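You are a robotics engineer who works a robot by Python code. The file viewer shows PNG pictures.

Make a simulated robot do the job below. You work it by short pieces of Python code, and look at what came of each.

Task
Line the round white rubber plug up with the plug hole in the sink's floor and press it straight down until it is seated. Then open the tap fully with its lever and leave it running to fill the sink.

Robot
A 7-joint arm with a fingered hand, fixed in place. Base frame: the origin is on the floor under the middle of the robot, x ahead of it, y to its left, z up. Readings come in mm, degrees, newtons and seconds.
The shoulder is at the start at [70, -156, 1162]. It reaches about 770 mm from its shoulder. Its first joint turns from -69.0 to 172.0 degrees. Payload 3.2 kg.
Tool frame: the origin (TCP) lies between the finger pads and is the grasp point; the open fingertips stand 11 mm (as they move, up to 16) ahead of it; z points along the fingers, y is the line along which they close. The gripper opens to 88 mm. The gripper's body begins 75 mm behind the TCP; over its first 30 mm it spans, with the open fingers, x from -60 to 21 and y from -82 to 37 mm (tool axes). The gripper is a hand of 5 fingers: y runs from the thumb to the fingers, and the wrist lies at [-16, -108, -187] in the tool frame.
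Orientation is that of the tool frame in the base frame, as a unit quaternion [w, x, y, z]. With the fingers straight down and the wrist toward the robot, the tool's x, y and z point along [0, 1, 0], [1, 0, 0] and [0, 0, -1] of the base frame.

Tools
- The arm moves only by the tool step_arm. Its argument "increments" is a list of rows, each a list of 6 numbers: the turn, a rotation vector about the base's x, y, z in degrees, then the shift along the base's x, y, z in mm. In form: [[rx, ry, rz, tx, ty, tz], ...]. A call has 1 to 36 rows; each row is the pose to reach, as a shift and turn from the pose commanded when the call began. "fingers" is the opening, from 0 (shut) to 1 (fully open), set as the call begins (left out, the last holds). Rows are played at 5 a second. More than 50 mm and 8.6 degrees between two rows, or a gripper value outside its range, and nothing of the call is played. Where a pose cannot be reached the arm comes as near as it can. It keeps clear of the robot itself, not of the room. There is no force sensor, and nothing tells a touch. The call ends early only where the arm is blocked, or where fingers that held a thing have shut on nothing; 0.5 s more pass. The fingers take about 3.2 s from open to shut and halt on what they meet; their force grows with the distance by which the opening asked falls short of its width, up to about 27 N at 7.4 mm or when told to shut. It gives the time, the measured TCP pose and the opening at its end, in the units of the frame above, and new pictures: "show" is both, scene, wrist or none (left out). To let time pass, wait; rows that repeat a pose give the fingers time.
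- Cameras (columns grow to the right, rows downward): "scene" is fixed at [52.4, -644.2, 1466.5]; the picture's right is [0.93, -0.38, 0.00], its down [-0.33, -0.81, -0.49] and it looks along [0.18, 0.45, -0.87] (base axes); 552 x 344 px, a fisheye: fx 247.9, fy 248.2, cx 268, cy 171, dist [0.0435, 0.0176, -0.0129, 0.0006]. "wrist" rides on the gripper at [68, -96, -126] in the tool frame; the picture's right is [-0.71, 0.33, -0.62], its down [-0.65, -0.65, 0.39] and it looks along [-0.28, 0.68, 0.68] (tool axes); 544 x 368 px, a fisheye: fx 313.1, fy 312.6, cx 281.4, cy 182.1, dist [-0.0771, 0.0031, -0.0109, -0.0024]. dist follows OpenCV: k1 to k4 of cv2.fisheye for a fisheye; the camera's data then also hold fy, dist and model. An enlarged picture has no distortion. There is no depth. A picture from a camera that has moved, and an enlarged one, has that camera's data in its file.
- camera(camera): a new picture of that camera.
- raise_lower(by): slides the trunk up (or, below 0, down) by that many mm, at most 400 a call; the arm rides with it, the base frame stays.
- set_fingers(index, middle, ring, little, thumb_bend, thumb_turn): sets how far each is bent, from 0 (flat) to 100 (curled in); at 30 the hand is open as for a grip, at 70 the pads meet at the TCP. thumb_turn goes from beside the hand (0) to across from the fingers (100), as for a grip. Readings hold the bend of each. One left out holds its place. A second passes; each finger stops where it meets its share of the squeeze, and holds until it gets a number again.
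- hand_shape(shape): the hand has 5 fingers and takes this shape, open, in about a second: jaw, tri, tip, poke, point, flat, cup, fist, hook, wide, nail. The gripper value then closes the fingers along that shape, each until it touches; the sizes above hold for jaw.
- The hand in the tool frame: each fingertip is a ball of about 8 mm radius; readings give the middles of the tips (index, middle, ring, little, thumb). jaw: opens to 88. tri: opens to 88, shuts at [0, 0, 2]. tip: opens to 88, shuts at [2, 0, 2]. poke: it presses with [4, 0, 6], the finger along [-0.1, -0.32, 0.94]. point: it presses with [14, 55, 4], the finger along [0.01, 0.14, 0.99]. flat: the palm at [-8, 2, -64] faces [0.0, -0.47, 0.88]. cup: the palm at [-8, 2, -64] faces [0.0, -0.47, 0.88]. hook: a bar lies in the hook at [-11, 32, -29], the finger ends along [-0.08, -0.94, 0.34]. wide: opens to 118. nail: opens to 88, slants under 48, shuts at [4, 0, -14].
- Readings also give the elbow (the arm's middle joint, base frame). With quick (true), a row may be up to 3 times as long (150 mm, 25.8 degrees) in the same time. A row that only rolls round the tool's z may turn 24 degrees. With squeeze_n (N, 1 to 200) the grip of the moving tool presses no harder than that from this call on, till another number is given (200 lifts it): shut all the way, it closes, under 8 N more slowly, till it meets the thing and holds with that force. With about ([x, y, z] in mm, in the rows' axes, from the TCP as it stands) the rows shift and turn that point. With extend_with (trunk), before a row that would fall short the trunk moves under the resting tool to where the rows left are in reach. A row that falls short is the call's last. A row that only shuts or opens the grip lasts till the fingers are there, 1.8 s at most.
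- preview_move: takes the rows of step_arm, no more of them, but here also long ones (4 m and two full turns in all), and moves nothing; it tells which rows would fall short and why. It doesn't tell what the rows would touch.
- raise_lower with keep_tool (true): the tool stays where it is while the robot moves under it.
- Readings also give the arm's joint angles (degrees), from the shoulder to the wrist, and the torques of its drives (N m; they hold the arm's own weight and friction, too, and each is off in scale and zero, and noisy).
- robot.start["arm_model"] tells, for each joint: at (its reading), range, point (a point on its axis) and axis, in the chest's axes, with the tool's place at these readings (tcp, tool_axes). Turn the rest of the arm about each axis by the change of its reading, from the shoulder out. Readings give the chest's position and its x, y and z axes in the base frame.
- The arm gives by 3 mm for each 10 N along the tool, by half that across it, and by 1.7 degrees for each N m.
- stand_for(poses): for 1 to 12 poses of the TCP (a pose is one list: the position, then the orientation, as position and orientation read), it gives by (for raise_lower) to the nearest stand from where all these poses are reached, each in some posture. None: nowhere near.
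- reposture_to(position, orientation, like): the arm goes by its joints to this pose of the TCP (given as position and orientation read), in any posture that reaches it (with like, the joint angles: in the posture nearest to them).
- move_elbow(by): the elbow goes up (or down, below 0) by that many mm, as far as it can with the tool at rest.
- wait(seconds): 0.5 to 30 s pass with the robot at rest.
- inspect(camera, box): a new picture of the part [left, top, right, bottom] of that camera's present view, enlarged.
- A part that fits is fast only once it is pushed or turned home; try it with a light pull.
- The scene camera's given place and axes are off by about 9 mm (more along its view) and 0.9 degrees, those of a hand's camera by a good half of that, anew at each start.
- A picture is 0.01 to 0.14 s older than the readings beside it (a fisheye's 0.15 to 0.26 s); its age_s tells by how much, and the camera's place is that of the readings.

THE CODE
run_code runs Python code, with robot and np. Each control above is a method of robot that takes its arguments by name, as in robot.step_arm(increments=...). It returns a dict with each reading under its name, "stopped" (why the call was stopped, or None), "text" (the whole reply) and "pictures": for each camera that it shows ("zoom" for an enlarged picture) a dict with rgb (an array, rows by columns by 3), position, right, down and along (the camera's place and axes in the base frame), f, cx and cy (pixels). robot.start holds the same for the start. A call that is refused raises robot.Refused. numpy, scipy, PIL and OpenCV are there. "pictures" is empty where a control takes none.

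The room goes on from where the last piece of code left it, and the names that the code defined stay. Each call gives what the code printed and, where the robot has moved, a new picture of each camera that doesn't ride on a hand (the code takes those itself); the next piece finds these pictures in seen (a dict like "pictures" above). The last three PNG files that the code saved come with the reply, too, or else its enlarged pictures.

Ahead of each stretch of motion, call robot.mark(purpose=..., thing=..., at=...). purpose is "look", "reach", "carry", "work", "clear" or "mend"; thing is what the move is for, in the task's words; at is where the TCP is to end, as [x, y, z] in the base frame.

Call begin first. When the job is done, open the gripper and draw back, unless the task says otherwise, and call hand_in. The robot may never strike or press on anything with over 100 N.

Request:
begin()

```text
The code runs in /workdir/runs/start0.
time_s: 0.0
position: [315.1, -443.0, 1184.8]
orientation: [0.0, 0.707, 0.707, 0.0]
width: 87.6
shape: jaw
bend: [30.0, 30.0, 30.0, 30.0, 30.0, 98.0]
fingertips: [[9.4, 50.1, -0.3], [-9.6, 51.8, 3.2], [-28.0, 51.0, -0.9], [-46.1, 46.4, -19.6], [0.0, -53.3, 1.6]]
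joint angles: [143.2, -6.8, -92.6, 102.0, -106.7, 90.9, 84.3]
joint torques: [6.51, -4.1, -4.74, -5.34, 1.06, 0.05, 0.0]
elbow: [217.2, -153.7, 1365.8]
trunk travel left (down, up): [-787.0, 53.0]
chest position: [-0.8, -2.2, 1161.8]
chest axes: [[1.0, -0.0004, -0.0002], [0.0004, 1.0, 0.0016], [0.0002, -0.0016, 1.0]]
at 0 s; pictures: scene
```

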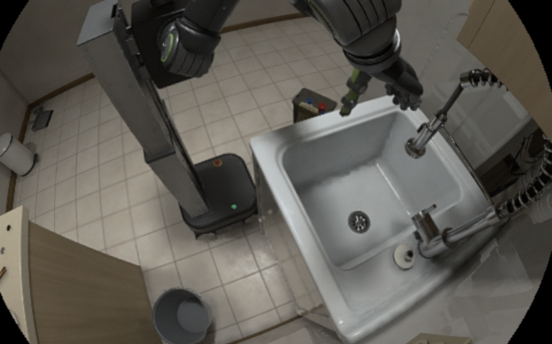

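```python
import numpy as np, cv2, json
from PIL import Image
print(robot.start.keys())
print(robot.start['arm_model'])
def save(p,name,s=1):
    im=Image.fromarray(np.asarray(p['rgb']).astype(np.uint8))
    if s!=1: im=im.resize((int(im.width*s),int(im.height*s)),Image.LANCZOS)
    im.save(name)
r=robot.camera(camera='scene'); sc0=r['pictures']['scene']; print({k:v for k,v in sc0.items() if k!='rgb'})
save(sc0,'s0.png',2.5)
r=robot.camera(camera='wrist'); w0=r['pictures']['wrist']; print({k:v for k,v in w0.items() if k!='rgb'})
save(w0,'w0.png',2.5)
r=robot.inspect(camera='scene',box=[330,170,480,290]); z0=r['pictures']['zoom']; print({k:v for k,v in z0.items() if k!='rgb'}, z0['rgb'].shape)
save(z0,'z0.png')
```

```text
dict_keys(['stopped', 'text', 'time_s', 'position', 'orientation', 'width', 'shape', 'bend', 'fingertips', 'joint angles', 'joint torques', 'elbow', 'trunk travel left (down, up)', 'chest position', 'chest axes', 'pictures', 'arm_model'])
{'at': [143.22, -6.79, -92.59, 102.01, -106.7, 90.9, 84.25], 'range': [[-66.0, 170.0], [-23.0, 147.0], [-147.0, 147.0], [2.0, 144.0], [-164.0, 164.0], [-115.0, 115.0], [-172.0, 172.0]], 'point': [[69.7, -88.3, 0.4], [69.7, -153.9, 0.5], [114.0, -145.0, 59.8], [218.4, -152.1, 201.6], [226.2, -250.9, 219.9], [207.7, -455.6, 210.6], [240.8, -455.7, 166.7]], 'axis': [[0.0, -1.0, 0.0016], [0.8011, -0.0009, -0.5985], [0.5943, 0.1195, 0.7953], [0.8035, -0.0458, -0.5935], [-0.0899, -0.9949, -0.045], [0.7945, -0.0989, 0.5991], [0.6019, -0.0024, -0.7986]], 'slides': [False, False, False, False, False, False, False], 'tcp': [315.5, -439.9, 23.8], 'tool_axes': [[0.0005, 1.0, -0.0027], [1.0, -0.0005, 0.0001], [0.0001, -0.0027, -1.0]]}
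{'position': array([  52.4, -644.2, 1466.5]), 'right': array([ 0.9267, -0.3758,  0.    ]), 'down': array([-0.3276, -0.808 , -0.4897]), 'along': array([ 0.184 ,  0.4538, -0.8719]), 'f': 247.9, 'cx': 268.0, 'cy': 171.0, 'fy': 248.2, 'dist': array([ 0.0435,  0.0176, -0.0129,  0.0006]), 'model': 'fisheye', 'age_s': 0.227}
{'position': array([ 219.1, -377. , 1310.5]), 'right': array([ 0.3305, -0.7079,  0.6242]), 'down': array([-0.6556, -0.6479, -0.3876]), 'along': array([ 0.679 , -0.2811, -0.6783]), 'f': 313.1, 'cx': 281.4, 'cy': 182.1, 'fy': 312.6, 'dist': array([-0.0771,  0.0031, -0.0109, -0.0024]), 'model': 'fisheye', 'age_s': 0.253}
{'position': array([  52.4, -644.2, 1466.5]), 'right': array([ 0.9267, -0.3758,  0.    ]), 'down': array([-0.3276, -0.808 , -0.4897]), 'along': array([ 0.184 ,  0.4538, -0.8719]), 'f': 588.4, 'cx': -150.0, 'cy': 80.6, 'age_s': 0.227} (552, 552, 3)
at 0 s; pictures: s0.png, w0.png, z0.png
```

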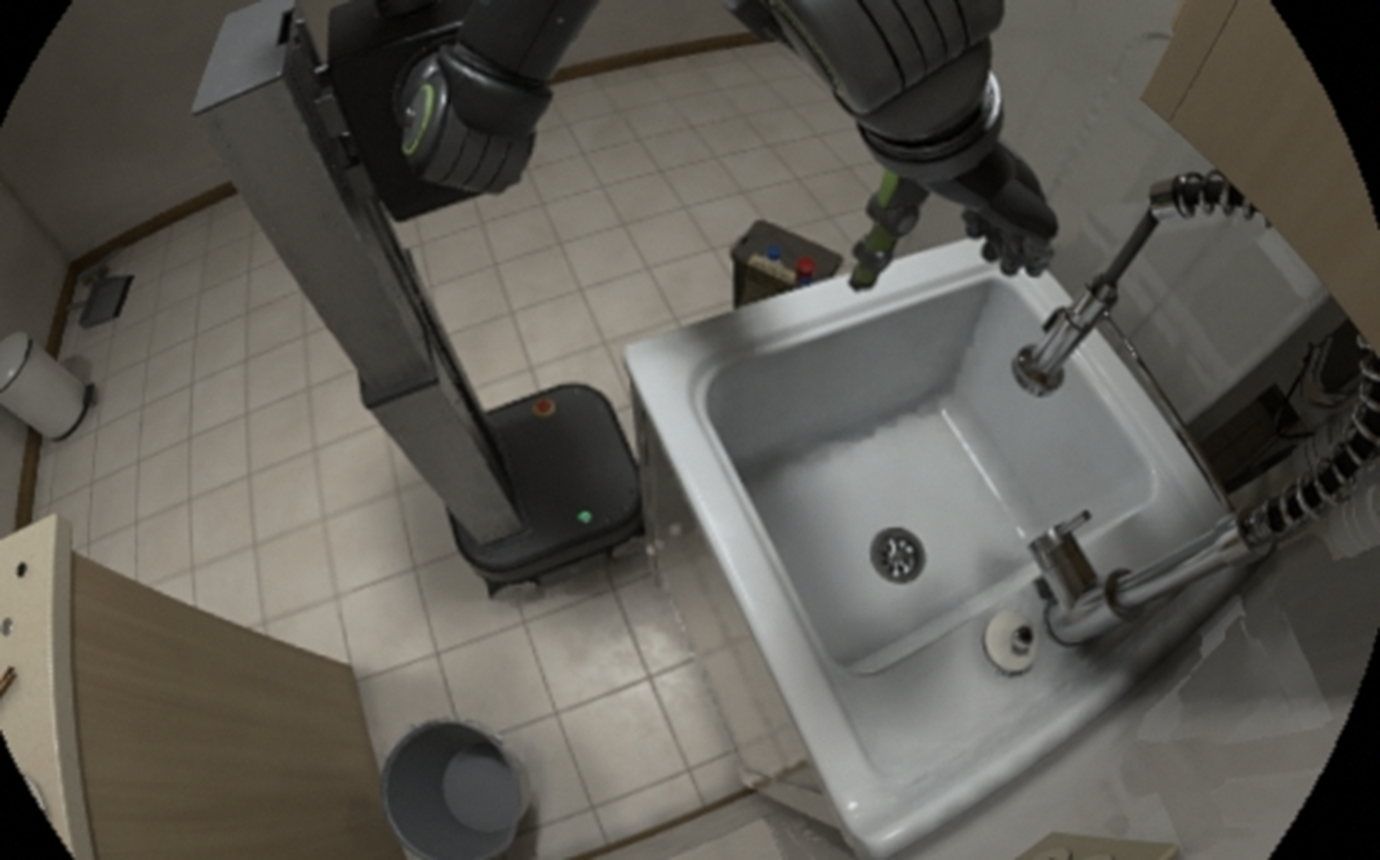

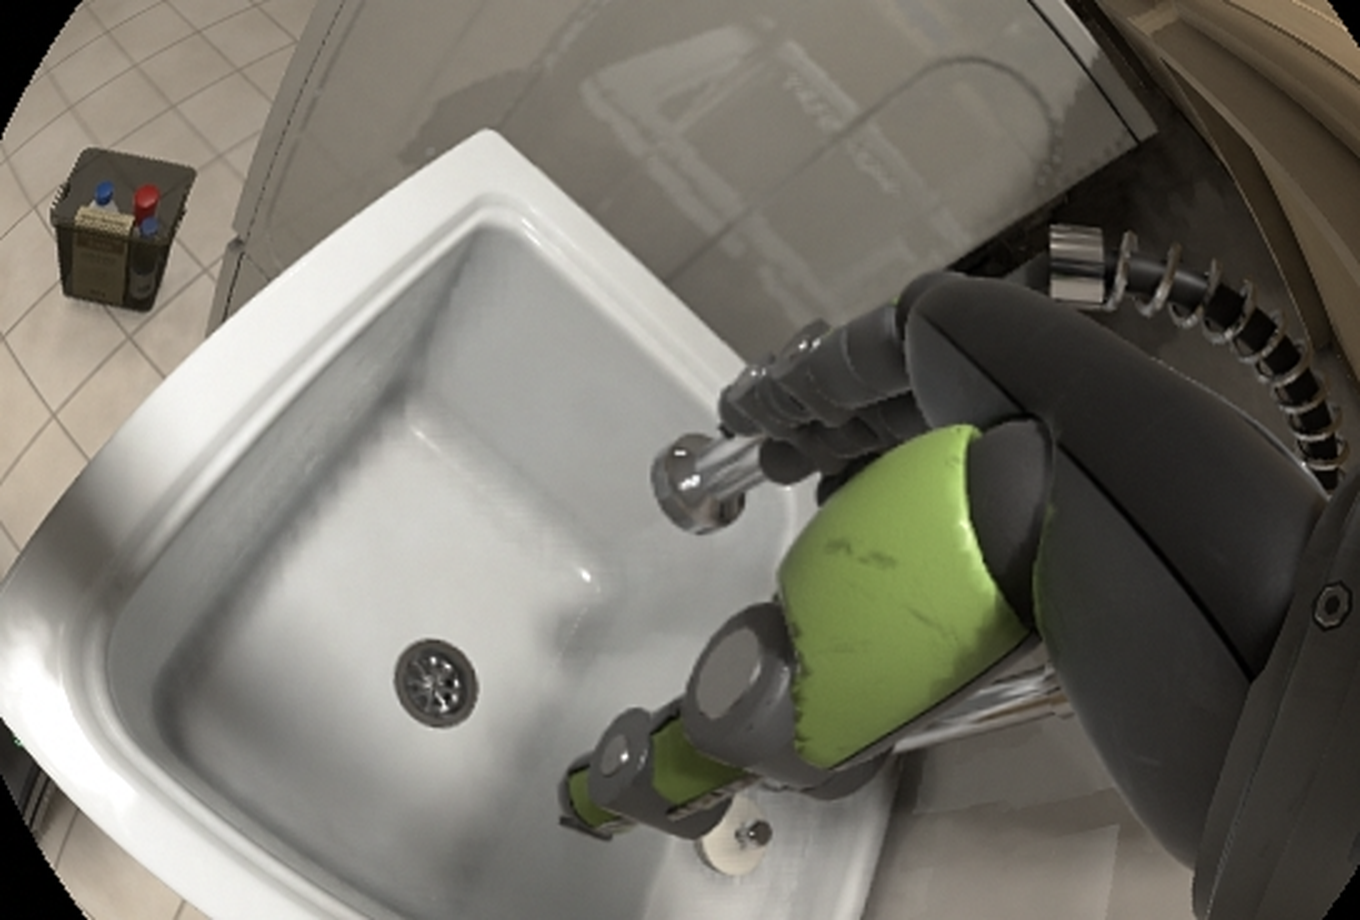

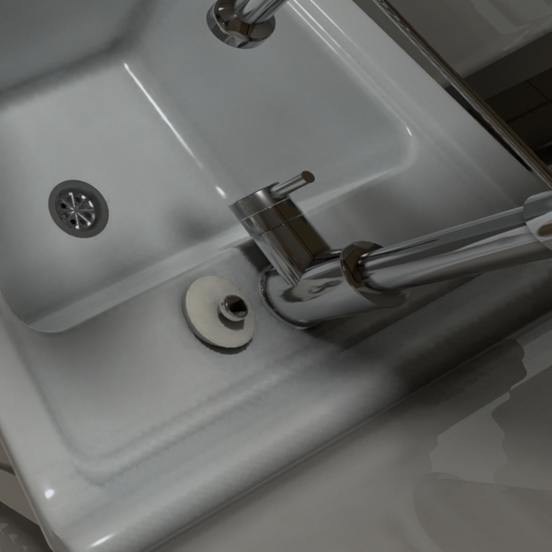

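```python
def zoom(cam,box,name=None,s=1.6):
    r=robot.inspect(camera=cam,box=box); z=r['pictures']['zoom']
    if name: save(z,name,s)
    return z
zs_plug=zoom('scene',[382,234,428,280],'a.png',2)
zs_lev=zoom('scene',[400,195,465,260],'b.png',2)
zs_hole=zoom('scene',[337,200,381,244],'c.png',2)
for z in (zs_plug,zs_lev,zs_hole): print({k:v for k,v in z.items() if k!='rgb'}, z['rgb'].shape)
```

```text
{'position': array([  52.4, -644.2, 1466.5]), 'right': array([ 0.9267, -0.3758,  0.    ]), 'down': array([-0.3276, -0.808 , -0.4897]), 'along': array([ 0.184 ,  0.4538, -0.8719]), 'f': 1937.2, 'cx': -967.6, 'cy': -508.4, 'age_s': 0.227} (552, 552, 3)
{'position': array([  52.4, -644.2, 1466.5]), 'right': array([ 0.9267, -0.3758,  0.    ]), 'down': array([-0.3276, -0.808 , -0.4897]), 'along': array([ 0.184 ,  0.4538, -0.8719]), 'f': 1256.4, 'cx': -731.2, 'cy': -80.0, 'age_s': 0.227} (552, 552, 3)
{'position': array([  52.4, -644.2, 1466.5]), 'right': array([ 0.9267, -0.3758,  0.    ]), 'down': array([-0.3276, -0.808 , -0.4897]), 'along': array([ 0.184 ,  0.4538, -0.8719]), 'f': 2059.2, 'cx': -531.2, 'cy': -178.6, 'age_s': 0.227} (552, 552, 3)
at 0 s; pictures: a.png, b.png, c.png
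```

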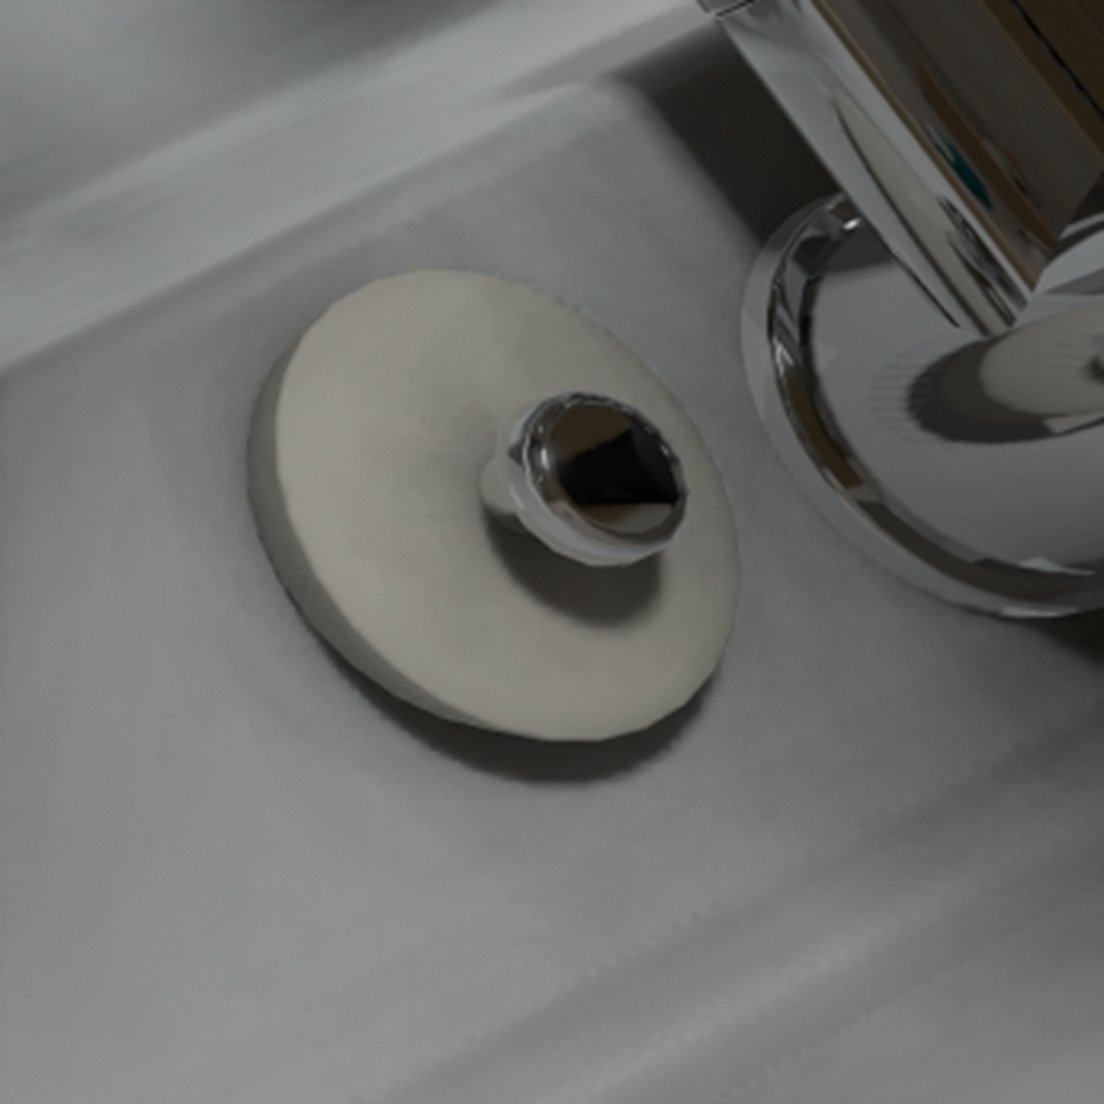

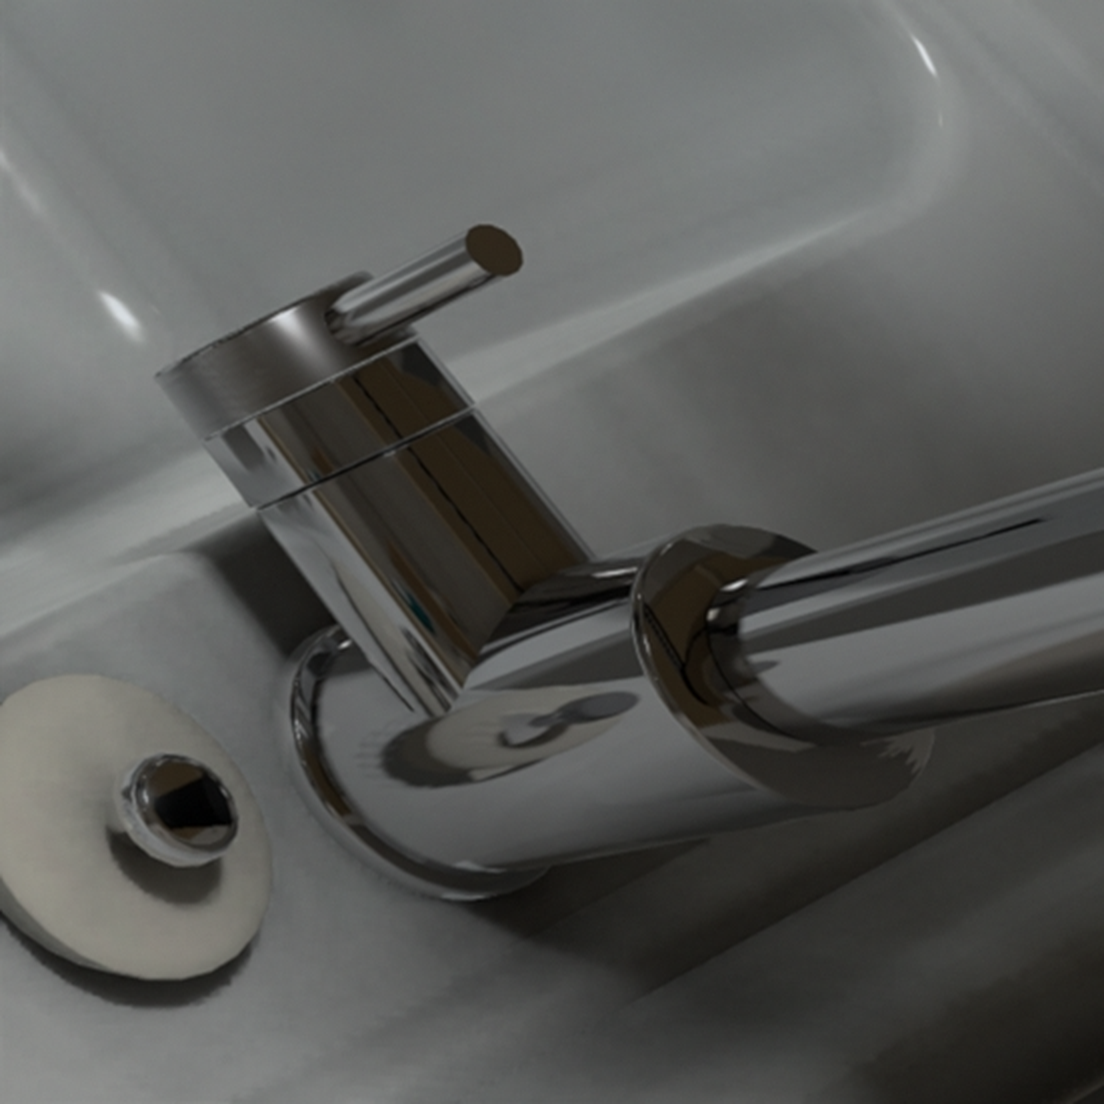

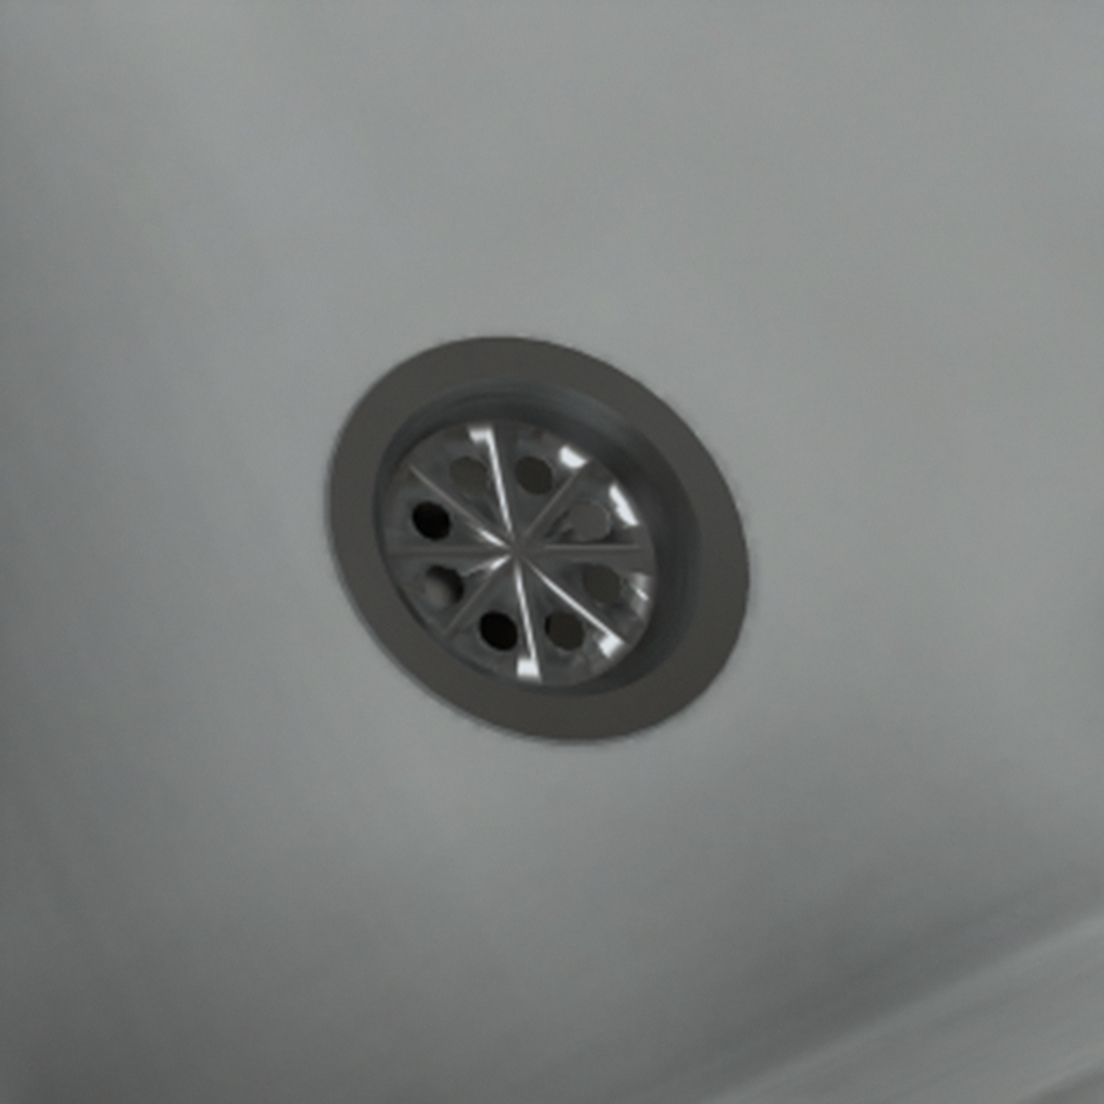

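```python
zw_plug=zoom('wrist',[268,305,324,361],'a.png',2)
zw_hole=zoom('wrist',[147,245,203,301],'b.png',2)
zw_head=zoom('wrist',[245,120,345,220],'c.png',2)
for z in (zw_plug,zw_hole,zw_head): print({k:v for k,v in z.items() if k!='rgb'}, z['rgb'].shape)
```

```text
{'position': array([ 219.1, -377. , 1310.5]), 'right': array([ 0.3305, -0.7079,  0.6242]), 'down': array([-0.6556, -0.6479, -0.3876]), 'along': array([ 0.679 , -0.2811, -0.6783]), 'f': 2029.3, 'cx': 160.3, 'cy': -838.4, 'age_s': 0.253} (544, 544, 3)
{'position': array([ 219.1, -377. , 1310.5]), 'right': array([ 0.3305, -0.7079,  0.6242]), 'down': array([-0.6556, -0.6479, -0.3876]), 'along': array([ 0.679 , -0.2811, -0.6783]), 'f': 2029.3, 'cx': 1045.2, 'cy': -391.4, 'age_s': 0.253} (544, 544, 3)
{'position': array([ 219.1, -377. , 1310.5]), 'right': array([ 0.3305, -0.7079,  0.6242]), 'down': array([-0.6556, -0.6479, -0.3876]), 'along': array([ 0.679 , -0.2811, -0.6783]), 'f': 1649.9, 'cx': 196.6, 'cy': 338.9, 'age_s': 0.253} (544, 544, 3)
at 0 s; pictures: a.png, b.png, c.png
```

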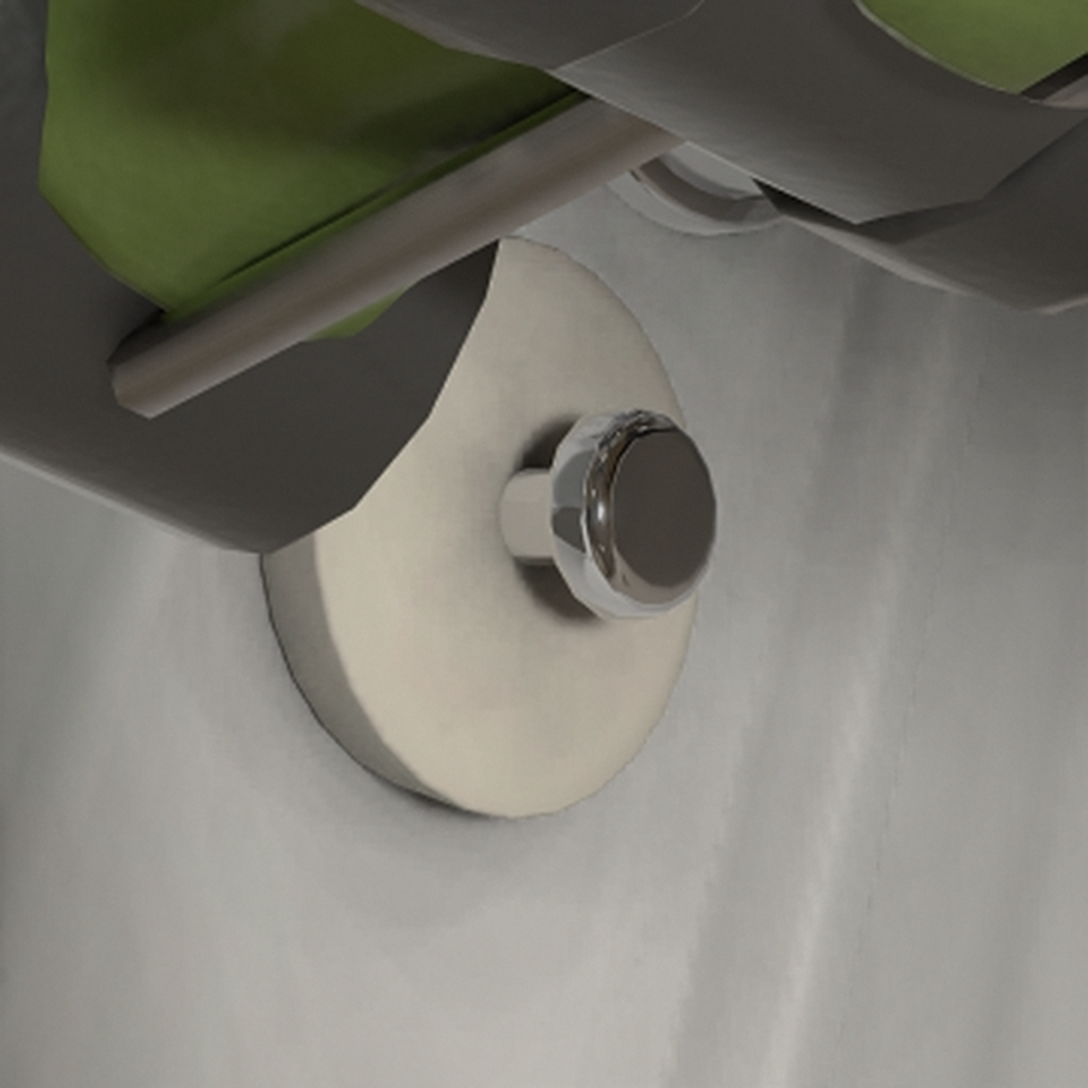

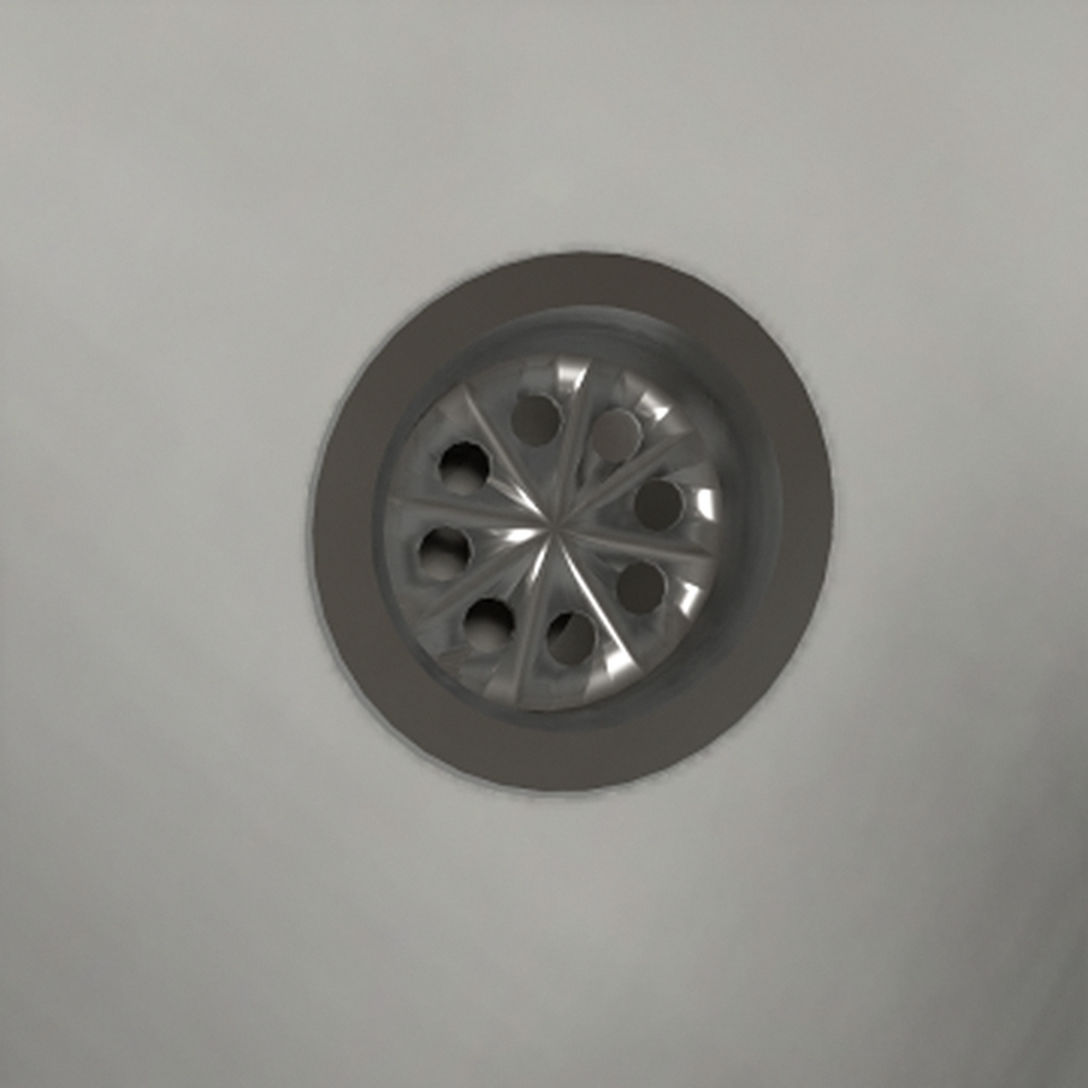

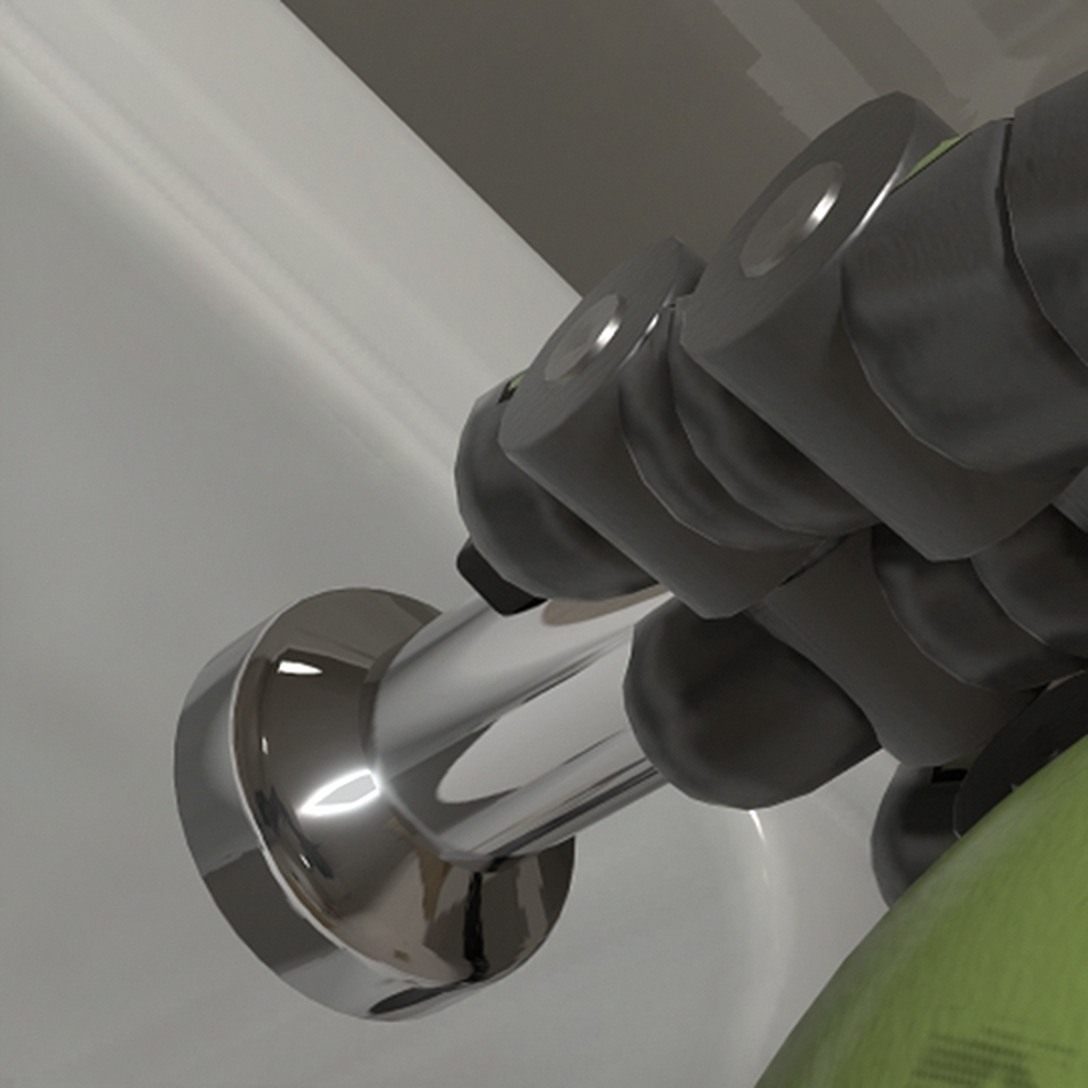

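```python
from scipy.spatial.transform import Rotation as Rot
from scipy.optimize import least_squares
np.set_printoptions(precision=2,suppress=True,linewidth=150)
def camR(p):
    R=np.array([p['right'],p['down'],p['along']],float).T
    u,_,vt=np.linalg.svd(R); return u@vt
def ray(p,u,v,s=1):
    u=(u+0.5)/s-0.5 if s!=1 else u; v=(v+0.5)/s-0.5 if s!=1 else v
    if p.get('model')=='fisheye':
        x=(u-p['cx'])/p['f']; y=(v-p['cy'])/p['fy']; td=np.hypot(x,y); k=p['dist']; t=td
        for _ in range(30):
            f=t*(1+k[0]*t**2+k[1]*t**4+k[2]*t**6+k[3]*t**8)-td
            df=1+3*k[0]*t**2+5*k[1]*t**4+7*k[2]*t**6+9*k[3]*t**8
            t-=f/df
        d=np.array([np.sin(t)*x/td,np.sin(t)*y/td,np.cos(t)])
    else:
        d=np.array([(u-p['cx'])/p['f'],(v-p['cy'])/p['f'],1]); d/=np.linalg.norm(d)
    return np.array(p['position'],float),camR(p)@d
def proj(p,X,s=1):
    X=np.atleast_2d(X).astype(float); c=(X-p['position'])@camR(p)
    if p.get('model')=='fisheye':
        r=np.hypot(c[:,0],c[:,1]); t=np.arctan2(r,c[:,2]); k=p['dist']
        td=t*(1+k[0]*t**2+k[1]*t**4+k[2]*t**6+k[3]*t**8)
        uv=np.c_[p['f']*td*c[:,0]/r+p['cx'],p['fy']*td*c[:,1]/r+p['cy']]
    else: uv=np.c_[p['f']*c[:,0]/c[:,2]+p['cx'],p['f']*c[:,1]/c[:,2]+p['cy']]
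    return (uv+0.5)*s-0.5
def tri(*rays):
    A=np.zeros((3,3));b=np.zeros(3)
    for o,d in rays:
        M=np.eye(3)-np.outer(d,d);A+=M;b+=M@o
    X=np.linalg.solve(A,b)
    return X,[round(float(np.linalg.norm(np.cross(X-o,d))),1) for o,d in rays]
def onz(r,z):
    o,d=r; return o+d*(z-o[2])/d[2]
print('knob top',tri(ray(zs_plug,613,467,2),ray(zw_plug,663,508,2)))
print('plug top',tri(ray(zs_plug,507,505,2),ray(zw_plug,507,524,2)))
print('grate',tri(ray(zs_hole,516,550,2),ray(zw_hole,553,528,2)))
print('ring',tri(ray(zs_hole,539,539,2),ray(zw_hole,573,521,2)))
print('sink corner far-left',tri(ray(sc0,1000,233,2.5),ray(w0,488,129,2.5)))
print('sink corner near-left',tri(ray(sc0,627,348,2.5),ray(w0,-30,660,2.5)))
print('head',tri(ray(sc0,1038,370,2.5),ray(w0,698,484,2.5)))
print('collar',tri(ray(sc0,1165,200,2.5),ray(w0,1077,265,2.5)))
print('red cap',tri(ray(sc0,805,266,2.5),ray(w0,147,195,2.5)))
print('blue cap',tri(ray(sc0,773,252,2.5),ray(w0,104,190,2.5)))
```

```text
knob top (array([ 385.53, -694.89,  929.63]), [4.7, 4.7])
plug top (array([ 385.13, -695.73,  902.73]), [5.3, 5.3])
grate (array([ 452.97, -527.85,  614.8 ]), [5.2, 5.2])
ring (array([ 453.64, -528.52,  623.5 ]), [6.1, 6.1])
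sink corner far-left (array([ 723.11, -239.22,  917.24]), [0.0, 0.0])
sink corner near-left (array([ 163.52, -237.68,  906.22]), [0.6, 0.6])
head (array([ 478.04, -494.37, 1040.27]), [4.3, 4.3])
collar (array([ 477.25, -496.49, 1254.74]), [1.7, 1.7])
red cap (array([795.66, 263.88, 324.57]), [1.4, 1.4])
blue cap (array([725.68, 316.62, 349.27]), [1.6, 1.6])
at 0 s; pictures: none, as the robot has not moved
```

```python
zs1=zoom('scene',[380,0,552,200],'a.png',2)
zs2=zoom('scene',[320,150,552,344],'b.png',2)
zs3=zoom('scene',[230,80,480,330],'c.png',2)
```

```text
at 0 s; pictures: a.png, b.png, c.png
```

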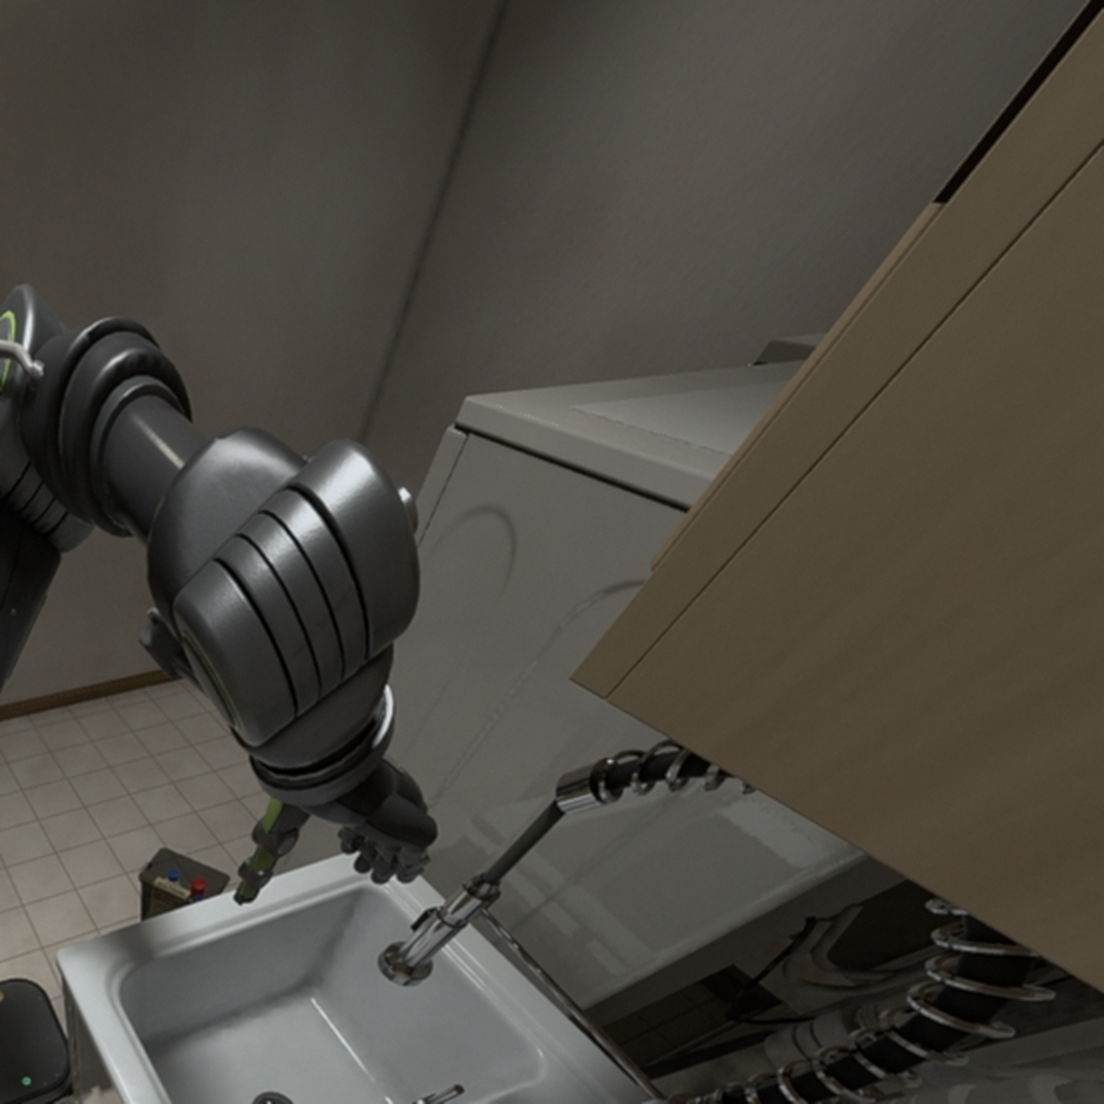

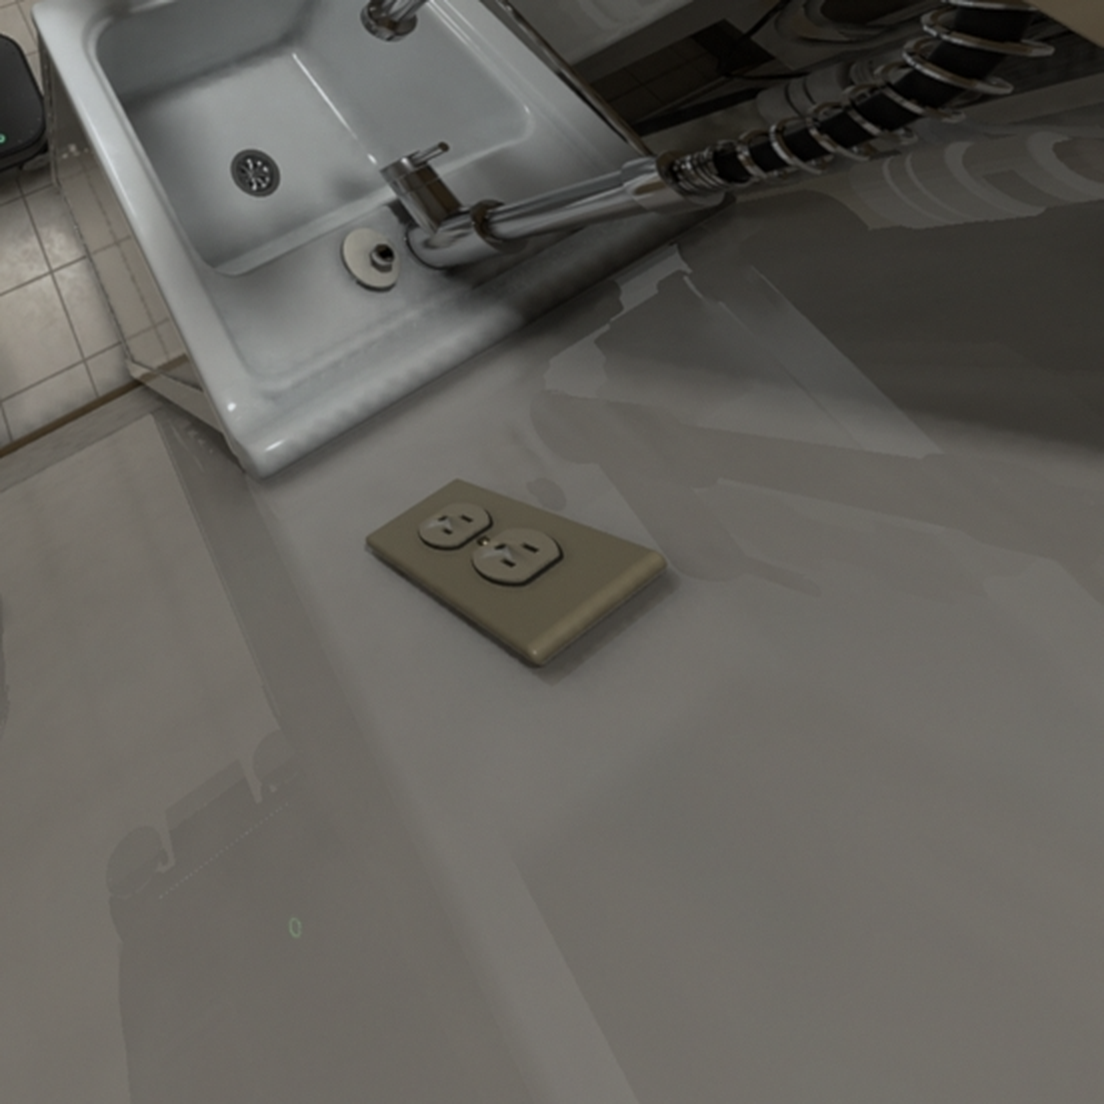

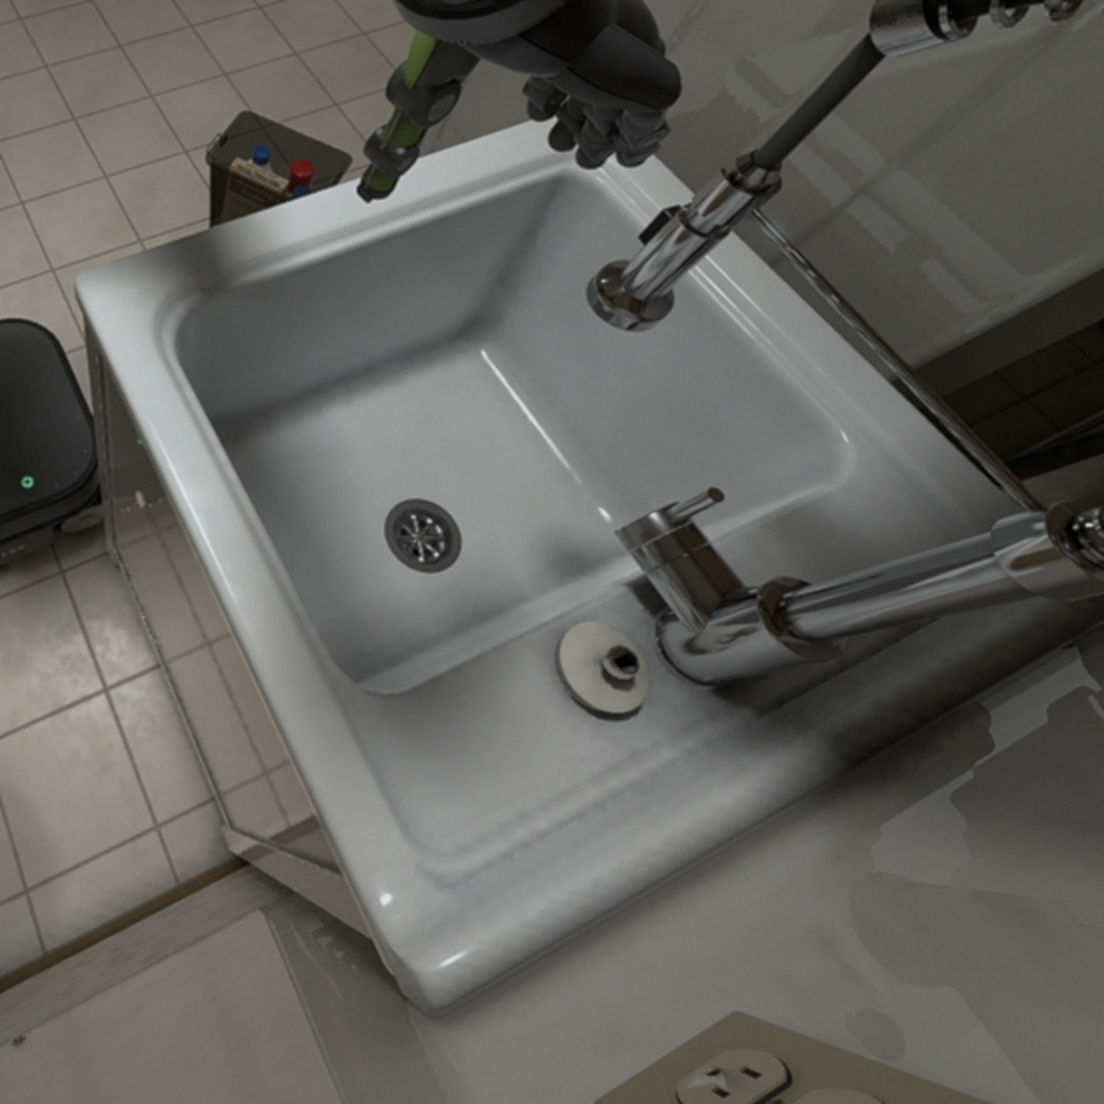

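```python
zw1=zoom('wrist',[360,0,544,200],'a.png',2)
zw2=zoom('wrist',[250,200,544,368],'b.png',2)
zw3=zoom('wrist',[0,30,330,368],'c.png',2)
```

```text
at 0 s; pictures: a.png, b.png, c.png
```

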